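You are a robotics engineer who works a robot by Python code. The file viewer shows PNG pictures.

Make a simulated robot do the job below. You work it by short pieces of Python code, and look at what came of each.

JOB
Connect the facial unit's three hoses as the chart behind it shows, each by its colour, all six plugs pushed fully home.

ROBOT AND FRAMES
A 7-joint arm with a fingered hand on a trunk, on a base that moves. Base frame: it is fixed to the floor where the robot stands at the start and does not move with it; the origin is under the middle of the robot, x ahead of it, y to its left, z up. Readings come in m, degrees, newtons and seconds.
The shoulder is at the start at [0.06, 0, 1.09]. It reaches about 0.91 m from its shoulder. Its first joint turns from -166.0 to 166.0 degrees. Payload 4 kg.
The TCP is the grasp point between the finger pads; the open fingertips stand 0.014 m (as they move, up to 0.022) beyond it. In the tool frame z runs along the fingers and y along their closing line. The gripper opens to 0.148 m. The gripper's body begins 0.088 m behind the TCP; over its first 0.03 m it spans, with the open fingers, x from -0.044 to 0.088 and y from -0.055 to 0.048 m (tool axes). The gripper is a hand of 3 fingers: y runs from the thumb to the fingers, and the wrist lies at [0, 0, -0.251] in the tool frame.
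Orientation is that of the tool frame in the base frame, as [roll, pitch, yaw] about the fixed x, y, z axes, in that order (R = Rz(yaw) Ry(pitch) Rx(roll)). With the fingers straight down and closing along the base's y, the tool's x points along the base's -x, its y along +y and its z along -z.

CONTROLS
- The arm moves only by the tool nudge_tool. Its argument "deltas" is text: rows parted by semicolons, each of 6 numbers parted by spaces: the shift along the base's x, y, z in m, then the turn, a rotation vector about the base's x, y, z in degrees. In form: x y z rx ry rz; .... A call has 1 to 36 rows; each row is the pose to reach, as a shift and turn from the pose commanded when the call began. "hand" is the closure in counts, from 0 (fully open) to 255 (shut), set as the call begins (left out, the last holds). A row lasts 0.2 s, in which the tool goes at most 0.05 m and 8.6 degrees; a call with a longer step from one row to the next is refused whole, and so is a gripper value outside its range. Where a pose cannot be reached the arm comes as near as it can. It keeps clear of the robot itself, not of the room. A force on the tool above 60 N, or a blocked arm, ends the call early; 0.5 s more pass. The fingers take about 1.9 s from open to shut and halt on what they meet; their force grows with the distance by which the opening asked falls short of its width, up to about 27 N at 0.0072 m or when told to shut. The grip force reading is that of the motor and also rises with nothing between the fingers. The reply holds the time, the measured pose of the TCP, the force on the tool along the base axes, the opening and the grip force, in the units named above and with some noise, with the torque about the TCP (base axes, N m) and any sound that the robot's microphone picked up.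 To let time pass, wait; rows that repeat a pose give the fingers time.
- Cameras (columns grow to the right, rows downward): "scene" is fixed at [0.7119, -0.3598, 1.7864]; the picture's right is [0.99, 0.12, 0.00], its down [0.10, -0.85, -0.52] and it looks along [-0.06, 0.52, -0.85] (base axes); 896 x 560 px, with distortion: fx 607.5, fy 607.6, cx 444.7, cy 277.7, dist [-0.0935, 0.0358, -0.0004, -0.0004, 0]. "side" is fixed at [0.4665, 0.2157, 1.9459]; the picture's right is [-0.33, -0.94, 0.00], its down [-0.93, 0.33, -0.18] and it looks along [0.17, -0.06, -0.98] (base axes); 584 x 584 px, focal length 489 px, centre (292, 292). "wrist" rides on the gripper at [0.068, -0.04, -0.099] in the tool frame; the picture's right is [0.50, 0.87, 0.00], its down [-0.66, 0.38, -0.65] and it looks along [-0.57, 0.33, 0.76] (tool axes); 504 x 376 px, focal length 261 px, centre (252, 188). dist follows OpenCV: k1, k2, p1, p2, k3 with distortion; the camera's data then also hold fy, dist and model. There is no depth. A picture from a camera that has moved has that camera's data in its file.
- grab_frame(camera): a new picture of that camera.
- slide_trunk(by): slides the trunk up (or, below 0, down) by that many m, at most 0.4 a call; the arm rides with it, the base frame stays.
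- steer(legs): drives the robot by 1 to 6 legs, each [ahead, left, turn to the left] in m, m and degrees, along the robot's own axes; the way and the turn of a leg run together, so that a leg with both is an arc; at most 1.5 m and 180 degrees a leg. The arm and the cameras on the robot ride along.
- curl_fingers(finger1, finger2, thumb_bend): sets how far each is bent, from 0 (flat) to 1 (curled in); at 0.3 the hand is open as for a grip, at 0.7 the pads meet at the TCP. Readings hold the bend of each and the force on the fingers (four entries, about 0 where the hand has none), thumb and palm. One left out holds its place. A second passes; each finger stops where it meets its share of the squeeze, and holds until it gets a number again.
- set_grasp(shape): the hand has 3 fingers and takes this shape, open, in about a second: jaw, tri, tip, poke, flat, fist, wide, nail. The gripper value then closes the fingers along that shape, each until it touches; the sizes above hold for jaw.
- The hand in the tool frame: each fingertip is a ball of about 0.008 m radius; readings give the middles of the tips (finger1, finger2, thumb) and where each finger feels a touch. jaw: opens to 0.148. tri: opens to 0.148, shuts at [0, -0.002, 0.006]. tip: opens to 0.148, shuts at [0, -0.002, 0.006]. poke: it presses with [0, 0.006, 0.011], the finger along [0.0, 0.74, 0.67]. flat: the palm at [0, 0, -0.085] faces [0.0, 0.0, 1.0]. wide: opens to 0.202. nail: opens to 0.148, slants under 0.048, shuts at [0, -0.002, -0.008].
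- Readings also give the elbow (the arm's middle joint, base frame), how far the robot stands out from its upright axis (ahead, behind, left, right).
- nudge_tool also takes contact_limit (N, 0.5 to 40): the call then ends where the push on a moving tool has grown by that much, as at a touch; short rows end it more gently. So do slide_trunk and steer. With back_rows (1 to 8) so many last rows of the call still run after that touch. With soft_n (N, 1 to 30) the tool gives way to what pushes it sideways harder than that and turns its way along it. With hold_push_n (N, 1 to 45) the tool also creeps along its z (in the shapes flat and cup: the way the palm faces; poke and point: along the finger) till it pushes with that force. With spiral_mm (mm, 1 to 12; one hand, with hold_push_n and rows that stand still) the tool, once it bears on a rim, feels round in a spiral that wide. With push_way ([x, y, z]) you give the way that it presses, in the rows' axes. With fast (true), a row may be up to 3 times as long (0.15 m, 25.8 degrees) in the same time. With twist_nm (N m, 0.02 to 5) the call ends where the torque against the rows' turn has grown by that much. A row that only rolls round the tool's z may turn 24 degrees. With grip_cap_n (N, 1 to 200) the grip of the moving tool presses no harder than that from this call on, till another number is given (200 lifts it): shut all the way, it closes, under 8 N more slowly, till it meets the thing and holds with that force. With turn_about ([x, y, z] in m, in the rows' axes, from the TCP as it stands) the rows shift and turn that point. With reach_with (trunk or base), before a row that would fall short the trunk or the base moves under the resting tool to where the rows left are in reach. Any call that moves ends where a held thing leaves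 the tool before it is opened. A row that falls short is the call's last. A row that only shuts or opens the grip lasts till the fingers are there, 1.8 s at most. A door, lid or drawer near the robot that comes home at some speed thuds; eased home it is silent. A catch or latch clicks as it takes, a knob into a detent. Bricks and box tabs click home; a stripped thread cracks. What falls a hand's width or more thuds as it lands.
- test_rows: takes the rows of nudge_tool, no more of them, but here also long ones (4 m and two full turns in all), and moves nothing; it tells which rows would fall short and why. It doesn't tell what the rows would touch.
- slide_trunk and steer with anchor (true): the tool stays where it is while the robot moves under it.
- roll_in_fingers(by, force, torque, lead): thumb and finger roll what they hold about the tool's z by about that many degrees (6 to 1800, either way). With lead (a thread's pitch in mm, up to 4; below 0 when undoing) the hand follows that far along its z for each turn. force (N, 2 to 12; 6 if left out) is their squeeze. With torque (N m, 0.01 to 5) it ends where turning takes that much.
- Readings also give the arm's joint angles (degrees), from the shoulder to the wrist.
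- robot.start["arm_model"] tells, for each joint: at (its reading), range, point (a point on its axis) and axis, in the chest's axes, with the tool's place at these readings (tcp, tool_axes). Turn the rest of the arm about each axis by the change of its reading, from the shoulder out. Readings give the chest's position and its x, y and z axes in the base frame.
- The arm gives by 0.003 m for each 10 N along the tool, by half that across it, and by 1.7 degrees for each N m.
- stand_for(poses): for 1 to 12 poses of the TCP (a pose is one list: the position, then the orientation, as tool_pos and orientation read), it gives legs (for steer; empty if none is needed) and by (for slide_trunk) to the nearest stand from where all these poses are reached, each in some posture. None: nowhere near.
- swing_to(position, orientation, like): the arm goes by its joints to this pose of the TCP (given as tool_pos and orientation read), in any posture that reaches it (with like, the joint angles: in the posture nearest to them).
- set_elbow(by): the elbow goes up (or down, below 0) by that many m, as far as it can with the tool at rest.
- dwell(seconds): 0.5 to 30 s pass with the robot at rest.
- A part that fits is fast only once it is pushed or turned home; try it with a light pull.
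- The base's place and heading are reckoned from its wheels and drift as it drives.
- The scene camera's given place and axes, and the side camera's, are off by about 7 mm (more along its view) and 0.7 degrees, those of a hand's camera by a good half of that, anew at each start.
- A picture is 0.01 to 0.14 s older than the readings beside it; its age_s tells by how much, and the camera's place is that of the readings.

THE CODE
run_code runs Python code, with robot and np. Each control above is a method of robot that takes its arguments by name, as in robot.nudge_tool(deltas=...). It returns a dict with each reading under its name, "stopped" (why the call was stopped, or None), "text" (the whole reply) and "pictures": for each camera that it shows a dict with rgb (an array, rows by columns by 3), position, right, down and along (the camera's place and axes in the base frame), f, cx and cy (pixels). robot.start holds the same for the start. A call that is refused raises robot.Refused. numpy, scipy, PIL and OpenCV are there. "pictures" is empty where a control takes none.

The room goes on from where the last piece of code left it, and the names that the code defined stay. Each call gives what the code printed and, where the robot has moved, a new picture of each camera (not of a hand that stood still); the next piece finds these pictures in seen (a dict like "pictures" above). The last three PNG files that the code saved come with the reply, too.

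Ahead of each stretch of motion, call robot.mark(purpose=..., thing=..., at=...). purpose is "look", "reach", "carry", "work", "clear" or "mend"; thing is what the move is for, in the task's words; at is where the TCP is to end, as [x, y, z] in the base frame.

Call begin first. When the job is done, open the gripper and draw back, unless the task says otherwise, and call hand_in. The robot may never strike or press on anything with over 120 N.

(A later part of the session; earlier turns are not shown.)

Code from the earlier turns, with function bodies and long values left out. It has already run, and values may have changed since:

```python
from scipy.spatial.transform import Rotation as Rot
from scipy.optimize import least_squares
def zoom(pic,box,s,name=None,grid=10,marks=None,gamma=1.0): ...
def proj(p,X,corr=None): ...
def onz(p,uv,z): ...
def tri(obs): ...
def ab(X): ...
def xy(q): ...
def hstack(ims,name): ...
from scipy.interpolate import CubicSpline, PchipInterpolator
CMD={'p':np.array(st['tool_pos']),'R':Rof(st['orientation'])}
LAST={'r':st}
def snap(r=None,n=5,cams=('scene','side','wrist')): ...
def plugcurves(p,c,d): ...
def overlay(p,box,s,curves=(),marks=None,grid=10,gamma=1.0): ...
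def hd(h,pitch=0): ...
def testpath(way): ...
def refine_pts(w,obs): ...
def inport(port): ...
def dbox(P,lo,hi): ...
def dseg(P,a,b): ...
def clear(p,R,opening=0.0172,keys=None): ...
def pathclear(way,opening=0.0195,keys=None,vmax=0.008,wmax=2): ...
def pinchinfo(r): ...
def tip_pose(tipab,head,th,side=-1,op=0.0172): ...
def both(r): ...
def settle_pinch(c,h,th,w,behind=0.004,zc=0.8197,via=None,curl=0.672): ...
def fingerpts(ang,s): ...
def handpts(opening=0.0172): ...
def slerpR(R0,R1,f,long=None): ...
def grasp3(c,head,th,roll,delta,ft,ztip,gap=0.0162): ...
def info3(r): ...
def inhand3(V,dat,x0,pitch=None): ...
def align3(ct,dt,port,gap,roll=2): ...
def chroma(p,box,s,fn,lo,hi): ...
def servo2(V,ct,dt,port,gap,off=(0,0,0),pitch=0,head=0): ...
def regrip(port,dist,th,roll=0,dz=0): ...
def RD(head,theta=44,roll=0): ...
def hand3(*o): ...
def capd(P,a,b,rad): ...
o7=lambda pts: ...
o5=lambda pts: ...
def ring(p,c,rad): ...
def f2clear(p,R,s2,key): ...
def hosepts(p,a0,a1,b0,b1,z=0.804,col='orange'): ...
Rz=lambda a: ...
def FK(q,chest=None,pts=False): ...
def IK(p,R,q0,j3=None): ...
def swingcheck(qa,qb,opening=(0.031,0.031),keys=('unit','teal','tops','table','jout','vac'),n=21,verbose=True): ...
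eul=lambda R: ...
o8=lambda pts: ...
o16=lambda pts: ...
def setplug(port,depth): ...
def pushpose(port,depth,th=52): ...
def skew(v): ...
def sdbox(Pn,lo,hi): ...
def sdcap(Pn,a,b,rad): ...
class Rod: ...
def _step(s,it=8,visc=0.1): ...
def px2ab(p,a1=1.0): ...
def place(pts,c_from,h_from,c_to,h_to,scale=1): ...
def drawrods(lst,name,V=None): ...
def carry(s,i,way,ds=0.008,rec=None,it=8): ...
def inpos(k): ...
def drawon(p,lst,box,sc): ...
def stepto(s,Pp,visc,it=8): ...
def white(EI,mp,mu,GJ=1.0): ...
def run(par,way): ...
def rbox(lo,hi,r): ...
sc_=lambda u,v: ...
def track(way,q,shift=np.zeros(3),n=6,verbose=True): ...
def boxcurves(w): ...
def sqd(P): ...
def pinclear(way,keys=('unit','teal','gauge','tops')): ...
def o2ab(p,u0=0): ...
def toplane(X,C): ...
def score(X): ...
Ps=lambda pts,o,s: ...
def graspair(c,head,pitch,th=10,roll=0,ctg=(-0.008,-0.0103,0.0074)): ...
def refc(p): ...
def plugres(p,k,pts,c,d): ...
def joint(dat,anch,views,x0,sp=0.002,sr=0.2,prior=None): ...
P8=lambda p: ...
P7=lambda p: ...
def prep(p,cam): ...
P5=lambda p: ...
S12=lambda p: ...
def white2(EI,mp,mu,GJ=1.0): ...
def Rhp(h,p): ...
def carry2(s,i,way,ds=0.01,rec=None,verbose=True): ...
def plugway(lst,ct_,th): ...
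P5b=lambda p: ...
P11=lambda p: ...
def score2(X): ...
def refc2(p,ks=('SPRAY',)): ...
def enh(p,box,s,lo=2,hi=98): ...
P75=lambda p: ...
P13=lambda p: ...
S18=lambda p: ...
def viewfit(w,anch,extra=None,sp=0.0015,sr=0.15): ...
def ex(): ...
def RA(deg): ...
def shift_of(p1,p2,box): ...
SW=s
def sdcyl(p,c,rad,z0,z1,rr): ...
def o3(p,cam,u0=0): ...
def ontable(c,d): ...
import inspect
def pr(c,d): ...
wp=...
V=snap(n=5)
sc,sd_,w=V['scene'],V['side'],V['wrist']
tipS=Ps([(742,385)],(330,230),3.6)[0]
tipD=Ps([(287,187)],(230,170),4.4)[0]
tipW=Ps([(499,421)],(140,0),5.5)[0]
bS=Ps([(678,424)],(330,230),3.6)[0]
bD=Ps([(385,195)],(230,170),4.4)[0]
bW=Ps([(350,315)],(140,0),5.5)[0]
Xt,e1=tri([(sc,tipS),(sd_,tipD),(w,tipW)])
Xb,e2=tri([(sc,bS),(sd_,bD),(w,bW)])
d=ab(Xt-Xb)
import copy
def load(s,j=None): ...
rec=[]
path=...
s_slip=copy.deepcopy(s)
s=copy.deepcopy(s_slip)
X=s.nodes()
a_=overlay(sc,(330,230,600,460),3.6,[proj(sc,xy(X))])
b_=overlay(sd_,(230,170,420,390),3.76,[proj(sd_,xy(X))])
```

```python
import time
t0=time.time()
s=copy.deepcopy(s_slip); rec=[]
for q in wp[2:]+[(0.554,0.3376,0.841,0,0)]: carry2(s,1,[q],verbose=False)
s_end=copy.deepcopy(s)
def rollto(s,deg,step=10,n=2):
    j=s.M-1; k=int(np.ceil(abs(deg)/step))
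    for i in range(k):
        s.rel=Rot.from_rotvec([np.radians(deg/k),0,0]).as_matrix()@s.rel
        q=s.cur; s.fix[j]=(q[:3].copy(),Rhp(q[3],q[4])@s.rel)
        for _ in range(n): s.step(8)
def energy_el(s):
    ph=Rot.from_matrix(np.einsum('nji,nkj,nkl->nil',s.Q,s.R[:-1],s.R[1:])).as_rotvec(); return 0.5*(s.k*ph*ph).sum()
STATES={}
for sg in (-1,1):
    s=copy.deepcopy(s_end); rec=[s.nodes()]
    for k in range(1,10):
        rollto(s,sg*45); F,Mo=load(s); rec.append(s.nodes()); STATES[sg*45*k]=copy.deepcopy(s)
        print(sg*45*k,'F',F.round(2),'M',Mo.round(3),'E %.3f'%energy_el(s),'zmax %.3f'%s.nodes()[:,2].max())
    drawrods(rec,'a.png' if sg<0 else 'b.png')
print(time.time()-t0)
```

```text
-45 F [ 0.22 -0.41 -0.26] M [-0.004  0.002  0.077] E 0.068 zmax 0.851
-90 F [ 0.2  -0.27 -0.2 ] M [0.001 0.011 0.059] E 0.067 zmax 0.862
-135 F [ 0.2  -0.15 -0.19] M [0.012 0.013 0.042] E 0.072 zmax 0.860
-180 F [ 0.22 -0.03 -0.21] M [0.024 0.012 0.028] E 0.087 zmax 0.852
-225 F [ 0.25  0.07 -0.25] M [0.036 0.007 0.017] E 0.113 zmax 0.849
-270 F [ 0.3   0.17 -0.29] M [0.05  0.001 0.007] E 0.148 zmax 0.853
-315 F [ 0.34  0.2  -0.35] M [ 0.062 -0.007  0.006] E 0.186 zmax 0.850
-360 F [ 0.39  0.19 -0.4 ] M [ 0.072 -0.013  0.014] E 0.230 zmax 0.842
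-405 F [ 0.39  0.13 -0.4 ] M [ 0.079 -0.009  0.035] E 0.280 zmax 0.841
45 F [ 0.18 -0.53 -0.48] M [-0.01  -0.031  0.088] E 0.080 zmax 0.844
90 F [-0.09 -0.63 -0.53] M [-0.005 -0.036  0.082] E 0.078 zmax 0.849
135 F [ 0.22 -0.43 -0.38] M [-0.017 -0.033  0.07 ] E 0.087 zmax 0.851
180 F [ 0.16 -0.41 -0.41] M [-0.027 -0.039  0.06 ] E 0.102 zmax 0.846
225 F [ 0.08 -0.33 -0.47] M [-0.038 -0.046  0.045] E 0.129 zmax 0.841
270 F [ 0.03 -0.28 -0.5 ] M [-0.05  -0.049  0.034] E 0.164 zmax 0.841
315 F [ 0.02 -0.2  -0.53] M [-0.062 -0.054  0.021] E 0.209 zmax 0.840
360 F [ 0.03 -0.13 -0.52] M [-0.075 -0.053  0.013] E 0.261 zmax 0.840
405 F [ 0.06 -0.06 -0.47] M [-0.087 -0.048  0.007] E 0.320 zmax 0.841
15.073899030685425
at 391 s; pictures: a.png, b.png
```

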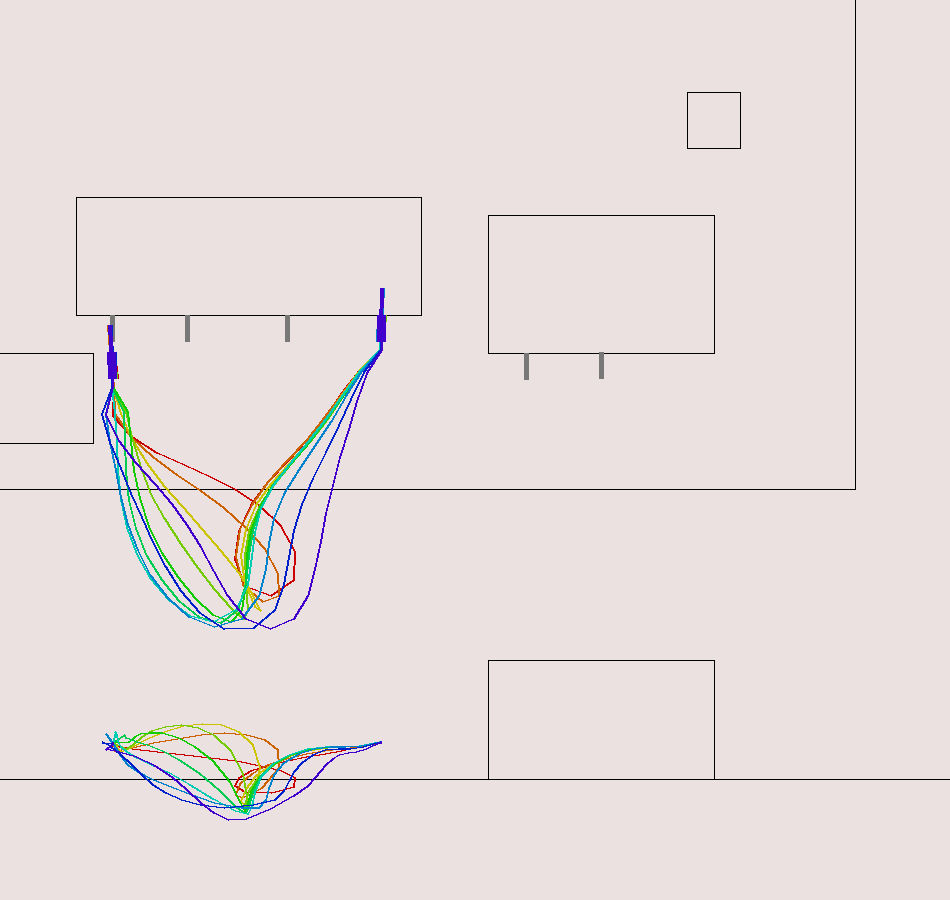

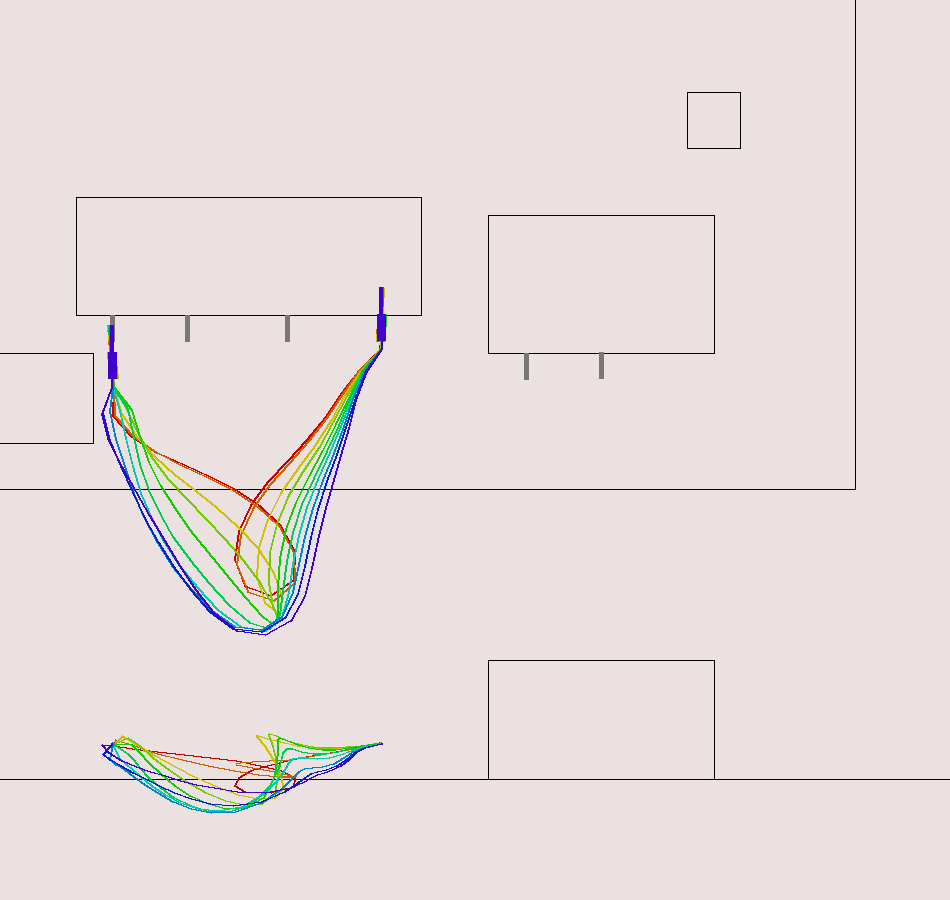

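```python
uvS=Ps([(195,107),(160,120),(125,155),(103,210),(92,290),(88,380),(86,470),(82,560),(95,610),(130,648),(190,670),(260,675),(330,657),(400,618),(470,570),(540,510),(600,465),(670,428)],(330,230),3.6)
uvD=Ps([(185,820),(205,853),(250,871),(300,863),(370,832),(460,778),(570,710),(660,655),(712,612)],(230,170),4.4)
uvD2=Ps([(455,232),(420,215),(388,195)],(230,170),4.4)
uvW=Ps([(245,0),(290,100),(325,200),(345,300)],(140,0),5.5)
def polyd(P,q):
    a=P[:-1]; e=P[1:]-a; t=np.clip(((q[:,None]-a[None])*e[None]).sum(2)/(e*e).sum(1)[None],0,1)
    D=q[:,None]-(a[None]+t[:,:,None]*e[None]); dd=np.linalg.norm(D,axis=2); i=dd.argmin(1); k=np.arange(len(q))
    return dd[k,i]*np.sign(D[k,i,0]*e[i,1]-D[k,i,1]*e[i,0])
N=23
# start: scene rays at guessed heights
zg=np.interp(np.arange(len(uvS)),[0,3,8,12,15,17],[0.841,0.845,0.87,0.93,0.937,0.938])
Xg=np.array([ab(onz(sc,u,z)) for u,z in zip(uvS,zg)]); dd=np.r_[0,np.cumsum(np.linalg.norm(np.diff(Xg,axis=0),axis=1))]
X0=np.c_[[np.interp(np.linspace(0,dd[-1],N),dd,Xg[:,i]) for i in range(3)]].T
Pa=np.array([0.6068-0.0005-0.0255-0.009,0.0681,0.841]); Pb=ab(Xb)
def f(x):
    X=x.reshape(-1,3); cs=CubicSpline(np.arange(N),X)(np.linspace(0,N-1,150)); L=np.linalg.norm(np.diff(X,axis=0),axis=1)
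    o=[polyd(proj(sc,xy(cs)),uvS)/0.4,polyd(proj(sd_,xy(cs)),uvD)/0.4,polyd(proj(sd_,xy(cs)),uvD2)/0.4,polyd(proj(w,xy(cs)),uvW)/1.0,(X[0]-Pa)/0.001,(X[-1]-Pb)/0.001,(L-L.mean())/0.0005,[(L.sum()-0.6467)/0.01],np.diff(X,3,axis=0).ravel()/0.004]
    inside=(X[:,0]>0.5665)&(X[:,0]<0.705)&(X[:,1]>-0.264)&(X[:,1]<-0.038)
    o.append(np.where(inside,np.minimum(X[:,2]-0.936,0),0)/0.001)
    return np.concatenate(o)
sol=least_squares(f,X0.ravel(),x_scale=1e-3); XH=sol.x.reshape(-1,3); print(XH.round(3),np.sqrt((sol.fun**2).mean()),np.linalg.norm(np.diff(XH,axis=0),axis=1).sum())
a_=overlay(sc,(330,230,600,460),3.6,[proj(sc,xy(XH))]); b_=overlay(sd_,(230,170,420,390),3.76,[proj(sd_,xy(XH))]); hstack([a_,b_],'b.png')
def curv(X):
    e=np.diff(X,axis=0); e/=np.linalg.norm(e,axis=1)[:,None]; return np.degrees(np.arccos(np.clip((e[1:]*e[:-1]).sum(1),-1,1)))
print(curv(XH).round(0)); print(np.degrees(Rot.from_matrix(SW.Q).as_rotvec()[:,2]).round(0))
```

```text
[[ 0.572  0.068  0.841]
 [ 0.545  0.066  0.829]
 [ 0.525  0.047  0.821]
 [ 0.515  0.02   0.819]
 [ 0.509 -0.008  0.823]
 [ 0.505 -0.037  0.83 ]
 [ 0.503 -0.064  0.839]
 [ 0.5   -0.092  0.847]
 [ 0.497 -0.12   0.855]
 [ 0.494 -0.148  0.864]
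 [ 0.491 -0.175  0.875]
 [ 0.492 -0.201  0.887]
 [ 0.501 -0.226  0.901]
 [ 0.517 -0.246  0.914]
 [ 0.539 -0.261  0.926]
 [ 0.565 -0.269  0.936]
 [ 0.594 -0.268  0.943]
 [ 0.621 -0.26   0.948]
 [ 0.648 -0.248  0.949]
 [ 0.673 -0.233  0.948]
 [ 0.697 -0.217  0.944]
 [ 0.723 -0.204  0.941]
 [ 0.751 -0.195  0.938]] 0.4718178032374565 0.6427014899288845
[39. 28. 15.  8.  3.  0.  1.  2.  3.  9. 14. 18. 17. 15. 19. 16. 10.  8.  4.  5.  9.]
[-34.  17.   7.  -0.  -3.  -0.   5.   7.  10.  22.  35.  43.  36.  18.   9.   6.   6.   4.   2.   2.  -5. -32.  25.]
at 391 s; pictures: b.png
```

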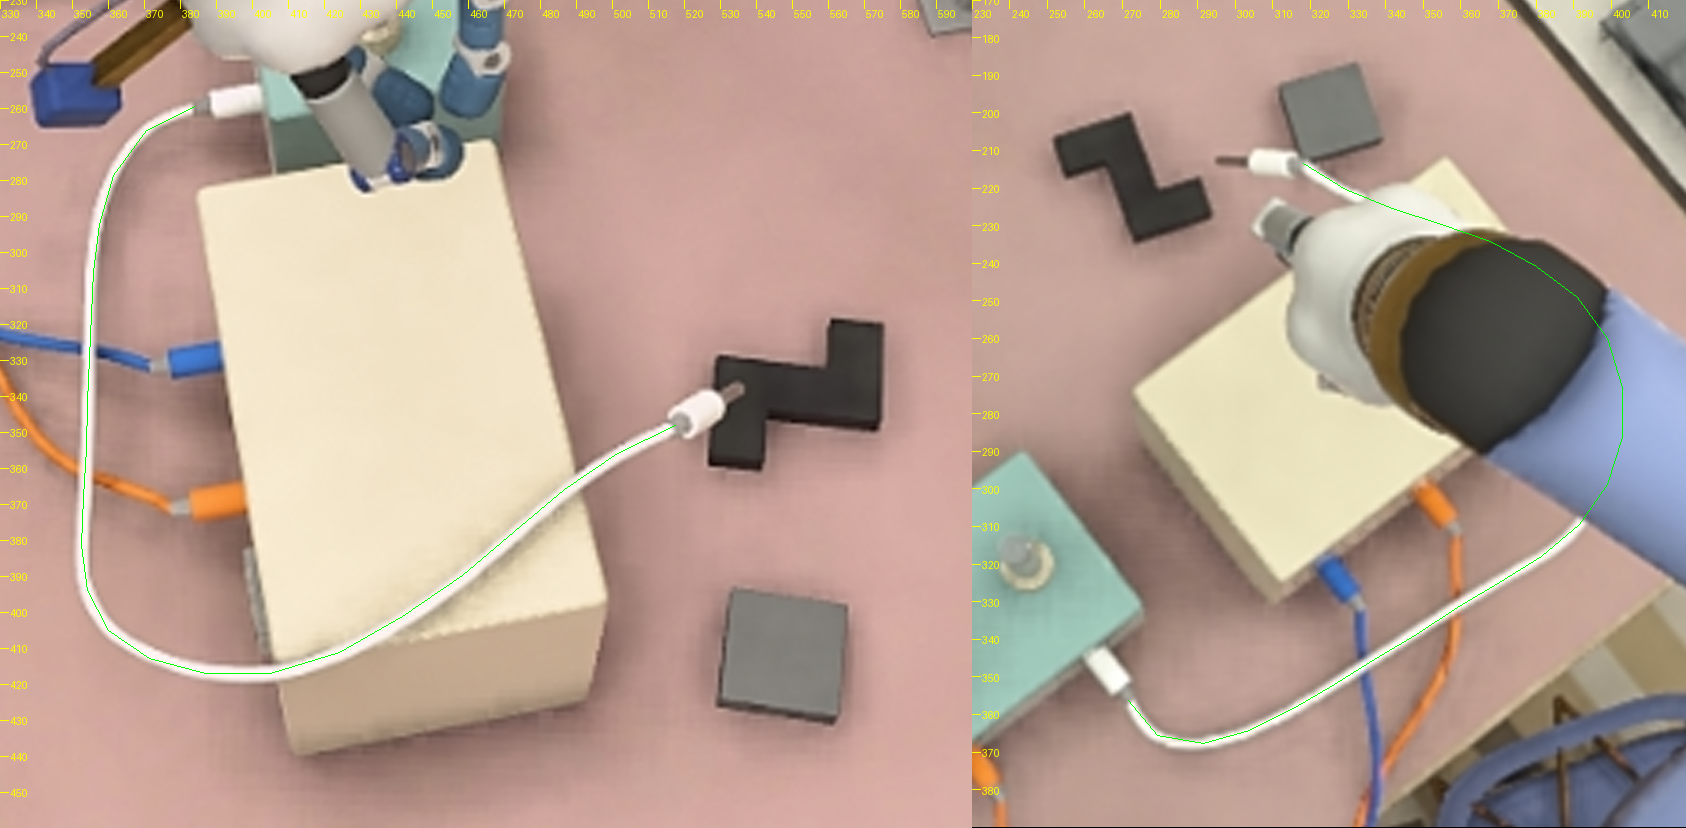

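```python
dP=ab(Xt-Xb); dP/=np.linalg.norm(dP); cP=ab(Xb)+dP*0.022
qP=np.r_[cP,np.degrees(np.arctan2(dP[1],dP[0])),np.degrees(np.arcsin(dP[2]))]; print(qP)
res=[];ims=[]
for sc_ in (0.4,1,3):
    s=copy.deepcopy(s_slip); s.k=s.k*sc_
    carry2(s,1,[(0.70,-0.19,1.03,10,-5),qP],verbose=False)
    best=None
    for rl in (0,-30,-30,-30):
        if rl: rollto(s,rl)
        for _ in range(6): s.step(8)
        F,Mo=load(s); X=s.nodes()[1:-1]; err=np.sqrt(((X-XH)**2).sum(1).mean())
        print(sc_,rl,'F',F.round(2),'M',Mo.round(3),'rms %.3f'%err)
        if best is None or err<best[0]: best=(err,s.nodes())
    res.append(best[1])
XHf=np.vstack([[0.5922,0.0681,0.841],XH,cP])
drawrods(res+[XHf],'a.png')
st=robot.start['pictures']; print(list(st))
hstack([zoom(prep(st['scene'],'scene'),(280,130,520,480),2.6),zoom(prep(st['side'],'side'),(150,230,480,500),3.3)],'b.png')
```

```text
[  0.7657  -0.1848   0.9254  35.4162 -34.6544]
0.4 0 F [ 0.02  0.4  -0.51] M [-0.003 -0.029 -0.041] rms 0.050
0.4 -30 F [ 0.21  0.28 -0.4 ] M [ 0.002 -0.027 -0.038] rms 0.050
0.4 -30 F [ 0.15  0.32 -0.45] M [ 0.007 -0.031 -0.037] rms 0.050
0.4 -30 F [ 0.03  0.42 -0.53] M [ 0.012 -0.035 -0.038] rms 0.050
1 0 F [-0.17  0.91 -0.82] M [-0.007 -0.065 -0.097] rms 0.055
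1 -30 F [ 0.09  0.77 -0.71] M [ 0.004 -0.067 -0.092] rms 0.053
1 -30 F [ 0.05  0.81 -0.77] M [ 0.015 -0.074 -0.09 ] rms 0.053
1 -30 F [ 0.02  0.82 -0.8 ] M [ 0.025 -0.079 -0.086] rms 0.052
3 0 F [-0.82  1.67 -1.51] M [-0.021 -0.164 -0.192] rms 0.048
3 -30 F [-0.16  1.48 -1.29] M [ 0.01  -0.167 -0.186] rms 0.047
3 -30 F [-0.25  1.65 -0.76] M [ 0.045 -0.158 -0.184] rms 0.047
3 -30 F [-0.41  1.68 -0.61] M [ 0.067 -0.155 -0.185] rms 0.049
['scene', 'wrist', 'side']
at 391 s; pictures: a.png, b.png
```

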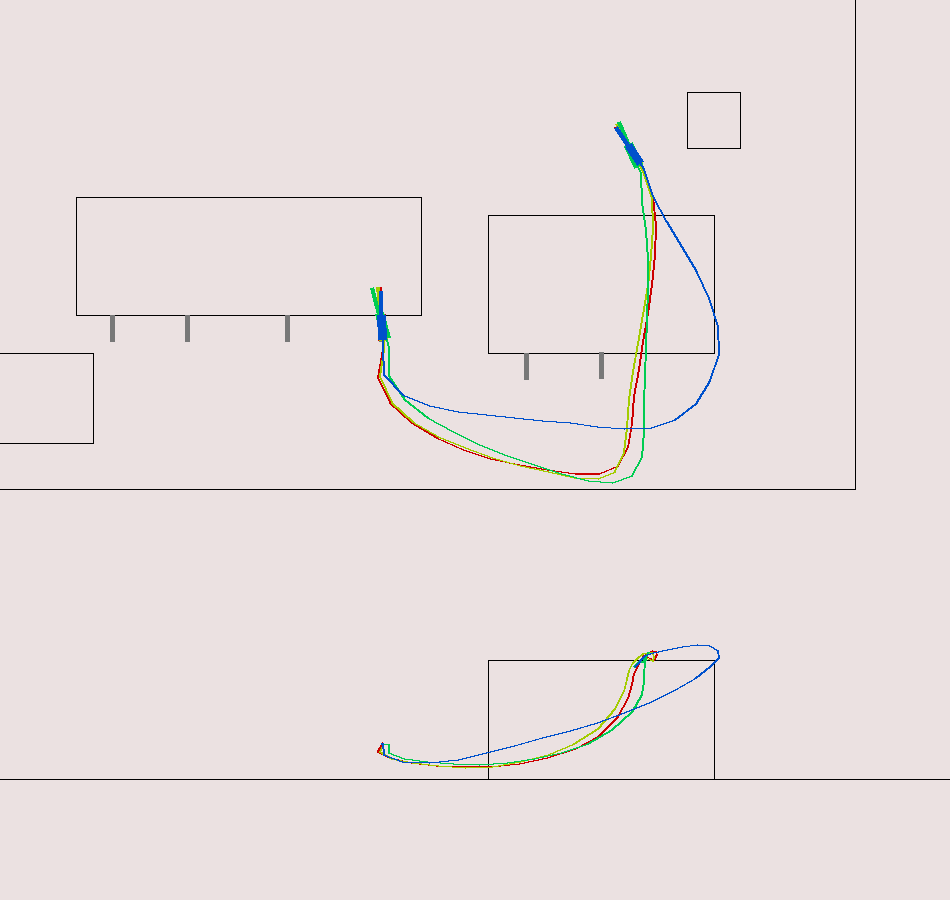

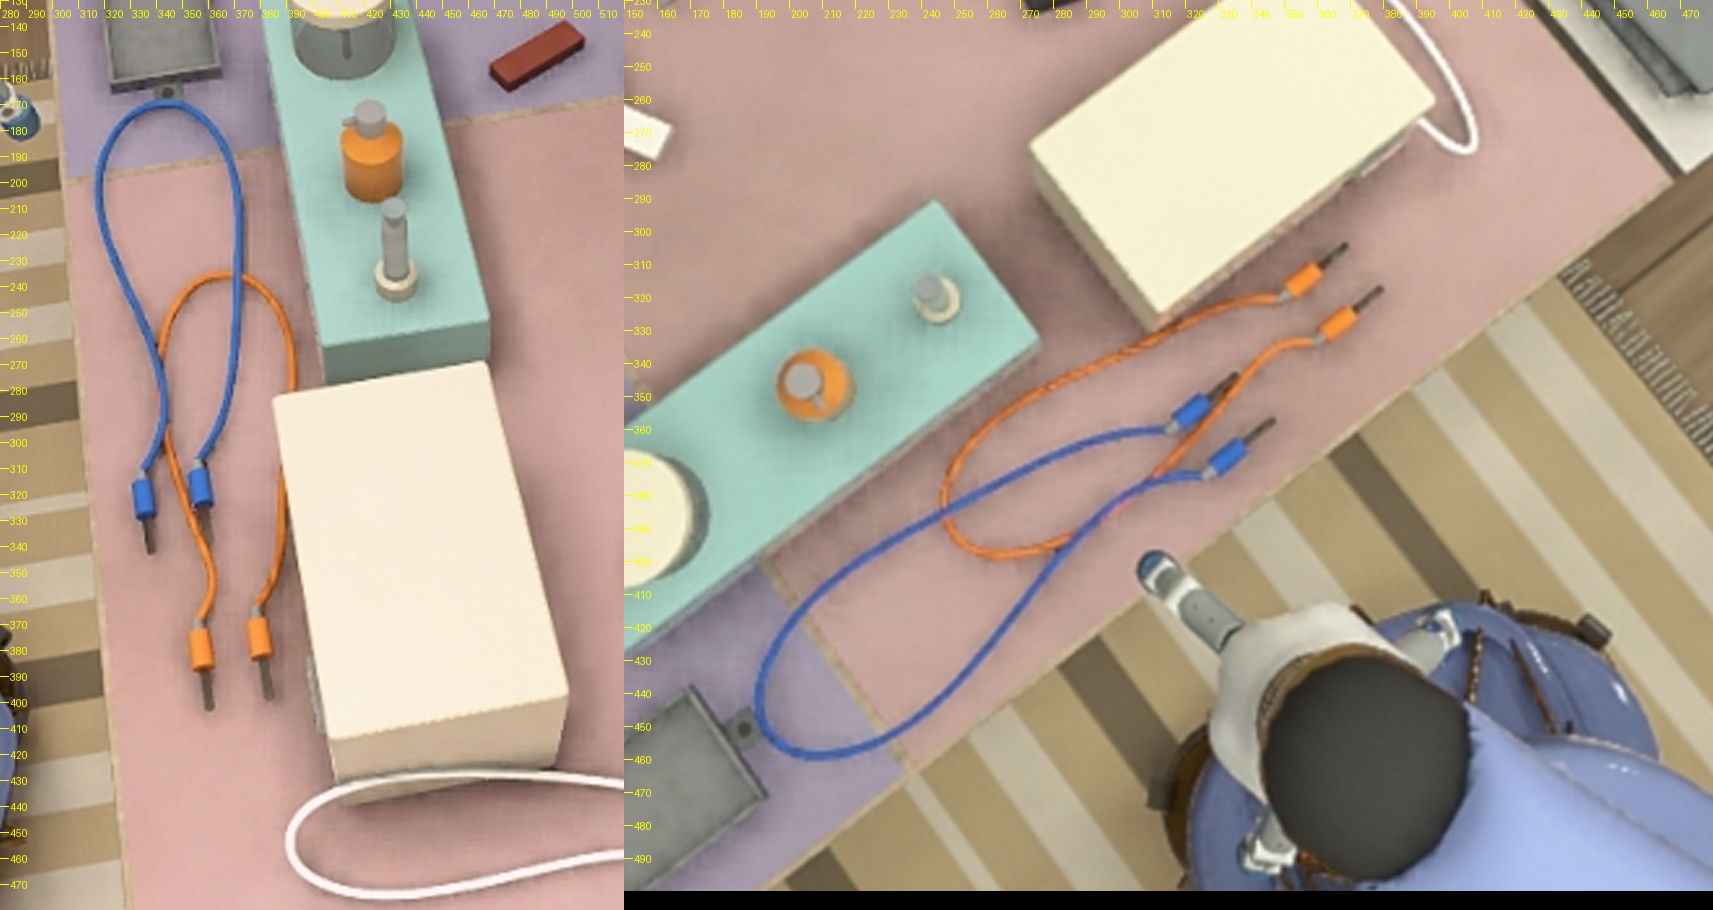

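```python
g=robot.grab_frame(camera='wrist'); print(list(g.keys())); print(g['text'][:600])
Fs=[];Ms=[];ts=[]
for i in range(30):
    g=robot.grab_frame(camera='wrist')
    if 'torque' in g: Fs.append(g['contact_force']); Ms.append(g['torque']); ts.append(g['t'])
if Fs:
    Fs=np.array(Fs);Ms=np.array(Ms); print(ts[0],ts[-1]); print(Fs.mean(0),Fs.std(0),Ms.mean(0),Ms.std(0))
```

```text
['stopped', 'text', 'taken', 'pictures']
taken
at 391 s; pictures: none, as the robot has not moved
```

```python
for i in range(2):
    g=robot.test_rows(deltas='0 0 0.001 0 0 0'); print(list(g.keys())); print(g['text'][:900])
```

```text
['stopped', 'text', 'every row is in reach', 'fingertips at the last pose, as now bent (base frame)', 'pictures']
every row is in reach
fingertips at the last pose, as now bent (base frame): [[0.661, 0.08, 1.105], [0.679, 0.082, 1.114], [0.673, 0.061, 1.109]]
['stopped', 'text', 'every row is in reach', 'fingertips at the last pose, as now bent (base frame)', 'pictures']
every row is in reach
fingertips at the last pose, as now bent (base frame): [[0.661, 0.08, 1.105], [0.679, 0.082, 1.114], [0.673, 0.061, 1.109]]
at 391 s; pictures: scene, wrist, side
```

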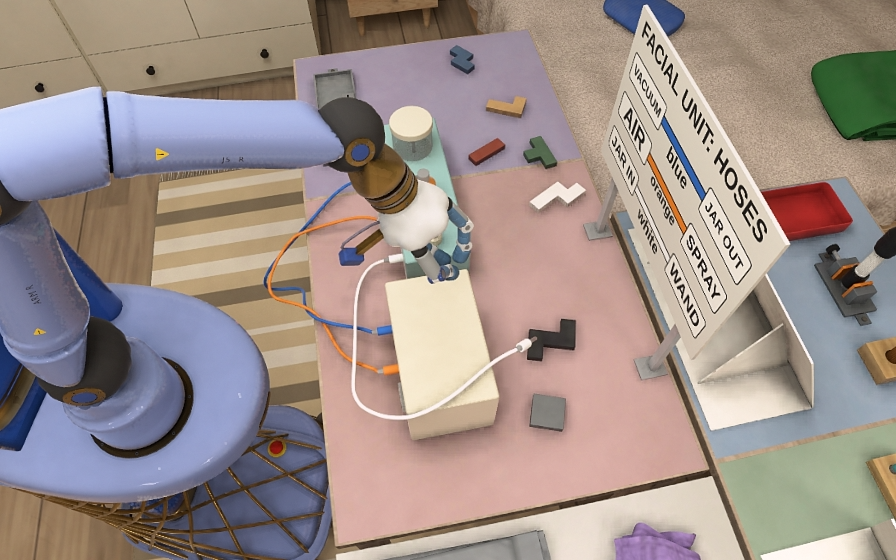

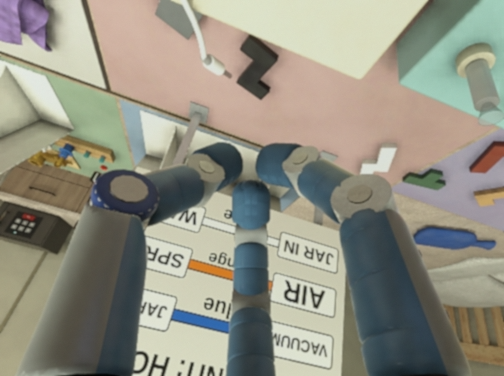

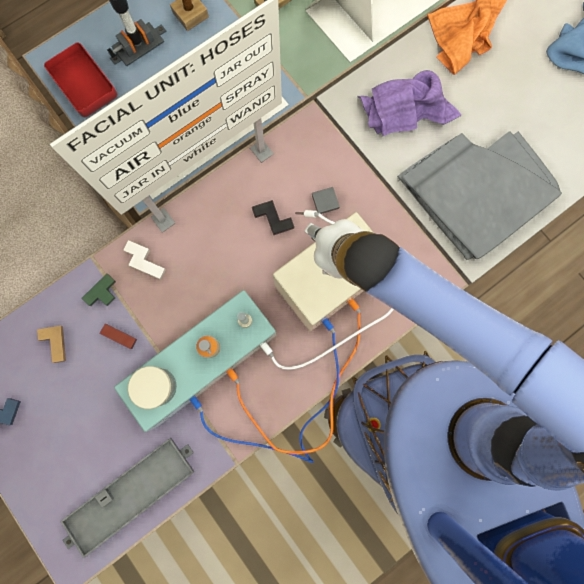

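```python
def err2d(s):
    X=s.nodes(); cs=CubicSpline(np.arange(len(X)),X)(np.linspace(1,len(X)-2,150))
    e=np.r_[polyd(proj(sc,xy(cs)),uvS),polyd(proj(sd_,xy(cs)),uvD),polyd(proj(sd_,xy(cs)),uvD2)]
    return np.sqrt((e**2).mean())
out=[];t0=time.time()
for sc_,mu in ((1,1.0),(3,1.0),(8,1.0)):
    s=copy.deepcopy(SW); s.k=s.k*sc_; s.mu=mu
    for q in [(0.648,-0.336,0.87,-26,-4),(0.652,-0.325,0.92,-24,2),(0.655,-0.31,0.97,-22,8),(0.66,-0.28,1.01,-20,10),(0.663,-0.245,1.04,-17,11)]:
        carry2(s,1,[q],verbose=False); F,Mo=load(s)
        if q[2]>0.9:
            s2=copy.deepcopy(s); del s2.fix[s2.M-1]
            for k in range(40): s2.step(8)
            print(sc_,q,'F',(F/sc_).round(2),'M',(Mo/sc_).round(3),'->',s2.plug(1).round(3),'err %.1f'%err2d(s2)); out.append(s2.nodes())
drawrods(out+[XHf],'a.png'); print(time.time()-t0)
```

```text
1 (0.652, -0.325, 0.92, -24, 2) F [-0.63  0.36 -0.7 ] M [ 0.004 -0.043 -0.03 ] -> [  0.642  -0.325   0.809 -36.634  -3.851] err 46.0
1 (0.655, -0.31, 0.97, -22, 8) F [-0.76 -0.01 -0.85] M [ 0.002 -0.053 -0.007] -> [  0.64   -0.325   0.808 -36.788  -0.808] err 46.4
1 (0.66, -0.28, 1.01, -20, 10) F [-0.81  0.33 -0.86] M [ 0.002 -0.057 -0.024] -> [  0.649  -0.248   0.969 -23.382  20.115] err 31.3
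1 (0.663, -0.245, 1.04, -17, 11) F [-0.74  0.26 -0.91] M [ 0.002 -0.064 -0.017] -> [  0.688  -0.218   0.96  -13.518   6.904] err 27.0
3 (0.652, -0.325, 0.92, -24, 2) F [-0.53  0.3  -0.33] M [ 0.002 -0.028 -0.024] -> [  0.606  -0.31    0.81  -39.821  -1.725] err 50.4
3 (0.655, -0.31, 0.97, -22, 8) F [-0.48  0.13 -0.31] M [ 0.001 -0.029 -0.014] -> [  0.589  -0.211   0.951 -23.753  39.143] err 45.7
3 (0.66, -0.28, 1.01, -20, 10) F [-0.54  0.24 -0.41] M [ 0.    -0.037 -0.017] -> [ 0.62  -0.16   0.974 -4.008 39.472] err 44.3
3 (0.663, -0.245, 1.04, -17, 11) F [-0.55  0.19 -0.47] M [-0.001 -0.043 -0.012] -> [ 0.614 -0.103  0.968  8.12  39.178] err 55.5
8 (0.652, -0.325, 0.92, -24, 2) F [-0.34  0.2  -0.15] M [ 0.001 -0.017 -0.013] -> [  0.583  -0.277   0.832 -37.863   8.356] err 50.9
8 (0.655, -0.31, 0.97, -22, 8) F [-0.33  0.13 -0.11] M [-0.    -0.016 -0.009] -> [ 0.587 -0.072  0.946 -0.062 33.608] err 72.9
8 (0.66, -0.28, 1.01, -20, 10) F [-0.38  0.16 -0.21] M [-0.    -0.024 -0.009] -> [ 0.587 -0.075  0.946 -1.021 33.609] err 72.1
8 (0.663, -0.245, 1.04, -17, 11) F [-0.39  0.13 -0.25] M [-0.001 -0.028 -0.005] -> [ 0.59  -0.048  0.948  6.908 33.035] err 77.0
32.1242835521698
at 391 s; pictures: a.png
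```

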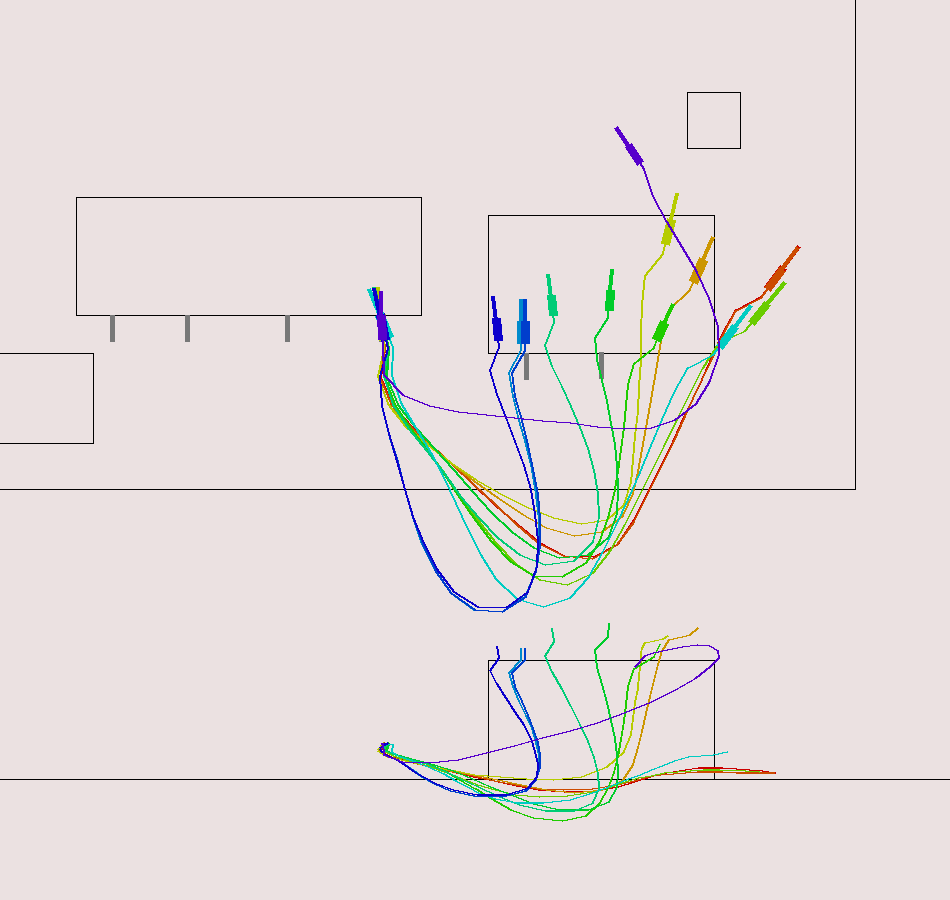

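```python
def setq(s,q,roll):
    s.cur=np.array(q,float); s.rollc=roll; s.fix[s.M-1]=(s.cur[:3].copy(),Rhp(q[3],q[4])@Rot.from_rotvec([np.radians(roll),0,0]).as_matrix()@s.rel0)
def move6(s,q6,ds=0.012,it=1):
    q0=np.r_[s.cur,s.rollc]; q6=np.array(q6,float); n=int(max(np.linalg.norm(q6[:3]-q0[:3])/ds,np.abs(q6[3:]-q0[3:]).max()/7))+1; worst=0
    for t in np.linspace(0,1,n+1)[1:]:
        c=q0+(q6-q0)*t; setq(s,c[:5],c[5])
        for _ in range(it): s.step(8)
    s.step(8); s.step(8)
def start(sc_,GJ=1.0):
    s=copy.deepcopy(s_slip); s.k=s.k*sc_*np.array([GJ,1,1]); s.rel0=s.rel.copy(); s.rollc=0.0
    move6(s,(0.72,-0.19,1.04,10,-5,-30)); move6(s,(0.77,-0.175,1.0,20,-15,-60)); return s
def natural(s,pos,roll,sc_):
    move6(s,np.r_[pos,s.cur[3:],roll])
    for k in range(8):
        F,Mo=load(s); q=s.cur.copy(); g=0.05*sc_
        dh=np.clip(np.degrees(Mo[2]/g)*0.5,-15,15); dp=np.clip(-np.degrees(Mo[1]/g)*0.5,-15,15)
        if max(abs(dh),abs(dp))<1.5: break
        q[3]+=dh; q[4]=np.clip(q[4]+dp,-80,80); move6(s,np.r_[q,roll])
pos=[(0.77,-0.175,1.0),(0.77,-0.09,1.12),(0.76,0.07,1.18),(0.71,0.24,1.14),(0.62,0.35,1.05),(0.54,0.36,0.94),(0.554,0.3376,0.841)]
t0=time.time(); S0={}
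for sc_,nm in ((1,'a.png'),(3,'b.png')):
    s=start(sc_); S0[sc_]=copy.deepcopy(s); rec=[]
    for p_,rl in zip(pos,(-60,-60,-65,-75,-80,-80,-80)):
        natural(s,p_,rl,sc_); F,Mo=load(s); X=s.nodes(); rec.append(X)
        print(sc_,s.cur.round(2),'F',(F/sc_).round(2),'M',(Mo/sc_).round(3),'zmin %.3f'%X[5:,2].min(),'amin %.3f'%X[:,0].min())
    drawrods(rec,nm)
print(time.time()-t0)
```

```text
1 [ 0.77 -0.18  1.   -6.74 20.2 ] F [-0.92  0.05 -0.29] M [0.011 0.002 0.001] zmin 0.815 amin 0.449
1 [ 0.77 -0.09  1.12  6.47 47.11] F [-1.52  0.06 -0.28] M [0.015 0.002 0.   ] zmin 0.818 amin 0.485
1 [ 0.76  0.07  1.18 39.33 47.14] F [-2.92  0.08 -0.34] M [ 0.005  0.002 -0.   ] zmin 0.814 amin 0.510
1 [ 0.71  0.24  1.14 -0.79 37.42] F [-0.85 -0.03 -0.34] M [-0.007 -0.001 -0.002] zmin 0.860 amin 0.448
1 [ 0.62  0.35  1.05 23.89 40.49] F [-0.64 -0.09 -0.27] M [-0.007 -0.     0.001] zmin 0.803 amin 0.398
1 [ 0.54  0.36  0.94 51.34 22.01] F [-0.33 -0.1  -0.26] M [ 0.007 -0.001  0.001] zmin 0.773 amin 0.337
1 [ 0.55  0.34  0.84 54.72  3.41] F [-0.04 -0.11 -0.24] M [ 0.019  0.    -0.   ] zmin 0.767 amin 0.332
3 [ 0.77 -0.18  1.   -4.92 20.91] F [-0.6   0.08 -0.13] M [ 0.01   0.001 -0.001] zmin 0.818 amin 0.448
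3 [ 0.77 -0.09  1.12  7.42 42.81] F [-1.06  0.05 -0.17] M [ 0.012 -0.002  0.002] zmin 0.819 amin 0.488
3 [ 0.76  0.07  1.18 40.69 45.15] F [-1.74  0.02 -0.18] M [ 0.004 -0.     0.002] zmin 0.818 amin 0.521
3 [ 0.71  0.24  1.14 11.15 26.19] F [-0.49 -0.04 -0.18] M [-0.001 -0.001 -0.002] zmin 0.883 amin 0.410
3 [ 0.62  0.35  1.05 27.76 30.29] F [-0.43 -0.09 -0.12] M [-0.003  0.001  0.001] zmin 0.835 amin 0.364
3 [ 0.54  0.36  0.94 49.59 15.66] F [-0.21 -0.1  -0.08] M [0.004 0.001 0.001] zmin 0.792 amin 0.318
3 [ 0.55  0.34  0.84 48.92 -6.74] F [-0.17 -0.07 -0.07] M [ 0.011  0.001 -0.   ] zmin 0.799 amin 0.309
23.904419660568237
at 391 s; pictures: a.png, b.png
```

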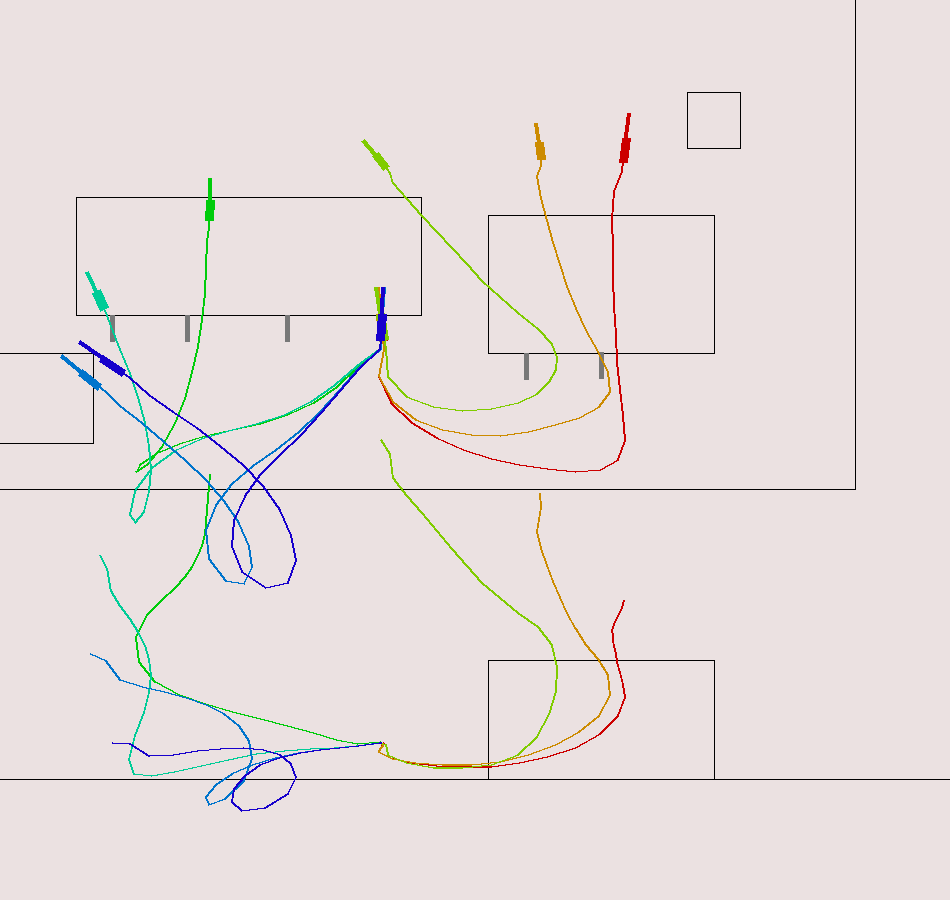

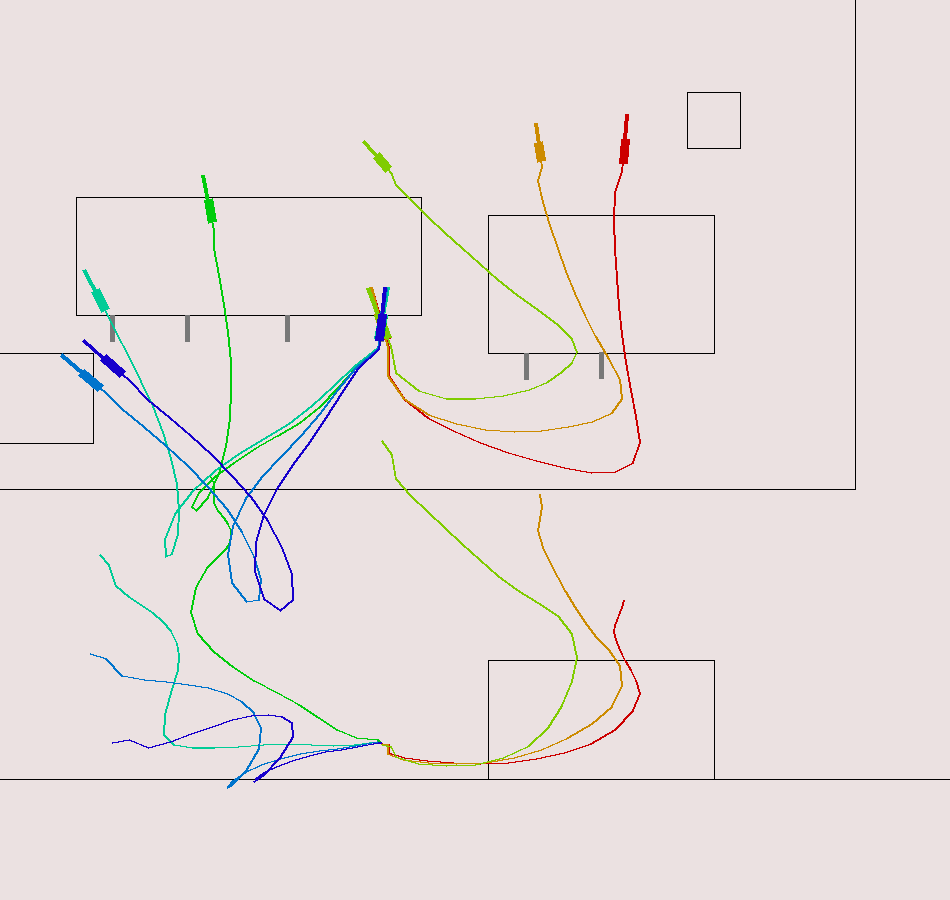

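```python
o=(140,0)
bp=Ps([(343,340),(352,372),(390,396),(432,413),(456,402),(465,372),(455,345),(420,318),(385,297)],o,5.5)
pp_=Ps([(470,384),(497,403),(460,406),(487,427),(502,420)],o,5.5)
c,h,p=joint([(w,'b',bp),(w,'p',pp_),(sc,'t',[tipS]),(sd_,'t',[tipD]),(sc,'c',Ps([(701,411)],(330,230),3.6)),(sd_,'c',Ps([(349,189)],(230,170),4.4))],[],[w],qP,sp=0.0015,sr=0.15)
cA,hA,pA=c,h,p; wA=w
overlay(w,(180,30,250,100),12,plugcurves(w,c,hd(h,p))).save('c.png')
gp,gR=graspair(c,h,p,th=8,roll=15)
pre=gp-gR[:,2]*0.032
rg=LAST['r']; q0=np.array(rg['joint angles']); sh=np.array(rg['tool_pos'])-FK(q0)[0]
print(ab(CMD['p']),ab(pre),ab(gp),eul(gR))
way=[(pre-gR[:,2]*0.05+xy([-0.02,0,0.01]),slerpR(CMD['R'],gR,0.75)),(pre,gR)]
track(way+[(gp,gR)],q0,sh); print(testpath(way+[(gp,gR)]))
print(pathclear(way+[(gp,gR)],0.023,keys=('unit','teal','tops','chart','table')))
```

```text
plug [  0.7661  -0.1842   0.9245  35.1034 -36.3769] sd [0.0005 0.0005 0.0011 0.8959 0.6657] rms 0.75
view [ 0.1376  1.4079 -0.8795] [0.0566 0.0541 0.0657]
[ 0.6607 -0.1316  1.1122] [ 0.7762 -0.1769  0.9641] [ 0.7596 -0.1786  0.9368] [166.26673679660493, -28.62578116422874, -129.6485296940019]
[ 0.782 -0.174  1.017] [ -17.7   69.7    3.7   12.6   -3.1  109.6 -107.7] err 16.21 reach 0.831
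[ 0.776 -0.177  0.964] [ -18.4   75.3    6.    12.6   -8.3  112.  -117.9] err 32.9 reach 0.865
[ 0.76  -0.179  0.937] [ -18.5   77.9    3.8   12.6   -6.3  112.5 -118.2] err 31.32 reach 0.847
would fall short: row 1, 2, 3 (row 1: the arm is stretched; short by 0.023 m and 7.0 degrees; no clear posture reaches the last pose from here; it does with the base 0.2 m ahead and 0.0 to the left; it does with the tool turned by [20.0, -21.0, -6.0] degrees about the base axes; with reach_with the robot looks for a place from which the rows are in reach)
{'unit': 22.2, 'teal': 181.2, 'tops': 190.0, 'table': 113.6, 'chart': 23.7}
at 391 s; pictures: scene, wrist, side, c.png
```

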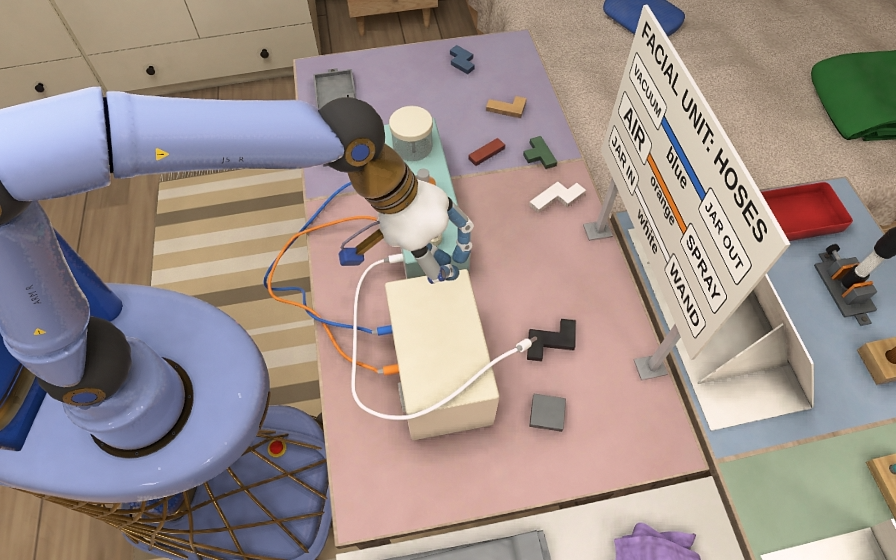

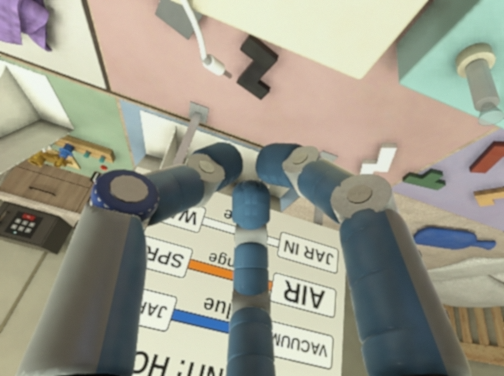

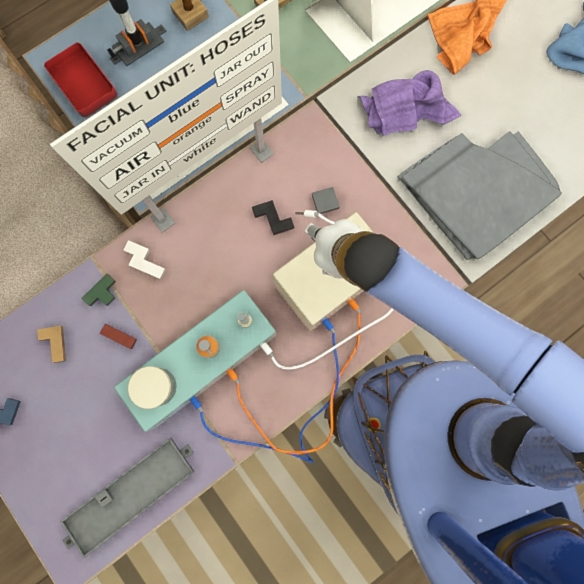

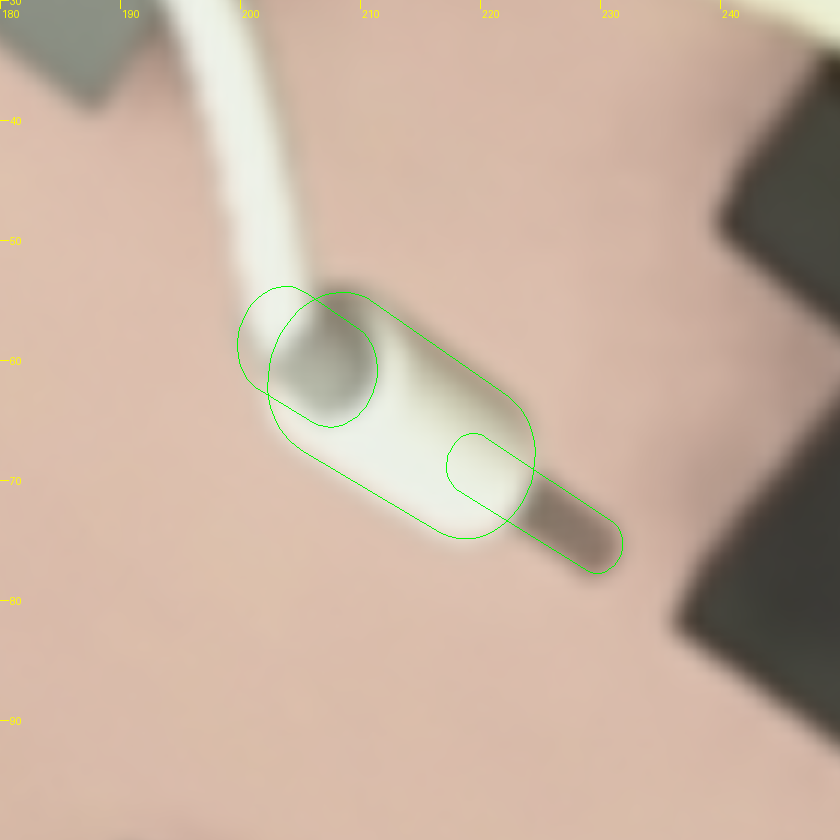

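```python
for rl in (5,0,-5,-10,-15,-20,-30):
    gp,gR=graspair(cA,hA,pA,th=9,roll=rl); pre=gp-gR[:,2]*0.032
    way=[(pre-gR[:,2]*0.04+xy([-0.03,0,0.01]),slerpR(CMD['R'],gR,0.75)),(pre,gR),(gp,gR)]
    qs=track(way,q0,sh,verbose=False)
    print(rl,qs[1].round(0),qs[2].round(0),'err %.1f'%(1000*np.linalg.norm(FK(qs[1])[0]+sh-pre)),pathclear(way,0.023,keys=('unit','tops','chart')))
```

```text
5 [ -22.   75.    6.   13.  -16.  111. -120.] [ -22.   78.    2.   13.  -12.  111. -121.] err 16.7 {'unit': 18.6, 'tops': 183.5, 'chart': 52.6}
0 [ -24.   76.   -0.   13.  -14.  110. -122.] [ -24.   78.   -3.   13.  -12.  110. -122.] err 12.0 {'unit': 17.2, 'tops': 174.6, 'chart': 66.8}
-5 [ -27.   76.   -5.   13.  -13.  110. -123.] [ -26.   79.  -10.   13.   -8.  109. -124.] err 7.0 {'unit': 16.0, 'tops': 165.7, 'chart': 82.0}
-10 [ -28.   76.   -1.   13.  -20.  110. -123.] [ -28.   70.   -7.   30.  -15.   99. -121.] err 2.2 {'unit': 14.9, 'tops': 155.5, 'chart': 98.1}
-15 [ -28.   68.    5.   30.  -28.  100. -118.] [ -27.   65.    5.   41.  -28.   93. -116.] err 0.7 {'unit': 13.6, 'tops': 143.9, 'chart': 114.9}
-20 [ -30.   63.    4.   42.  -32.   93. -115.] [ -28.   62.    4.   49.  -32.   88. -113.] err 0.5 {'unit': 11.9, 'tops': 131.5, 'chart': 132.4}
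-30 [ -33.   57.    4.   58.  -39.   83. -108.] [ -31.   57.    3.   62.  -40.   79. -107.] err 0.3 {'unit': 6.5, 'tops': 106.2, 'chart': 165.2}
at 391 s; pictures: none, as the robot has not moved
```

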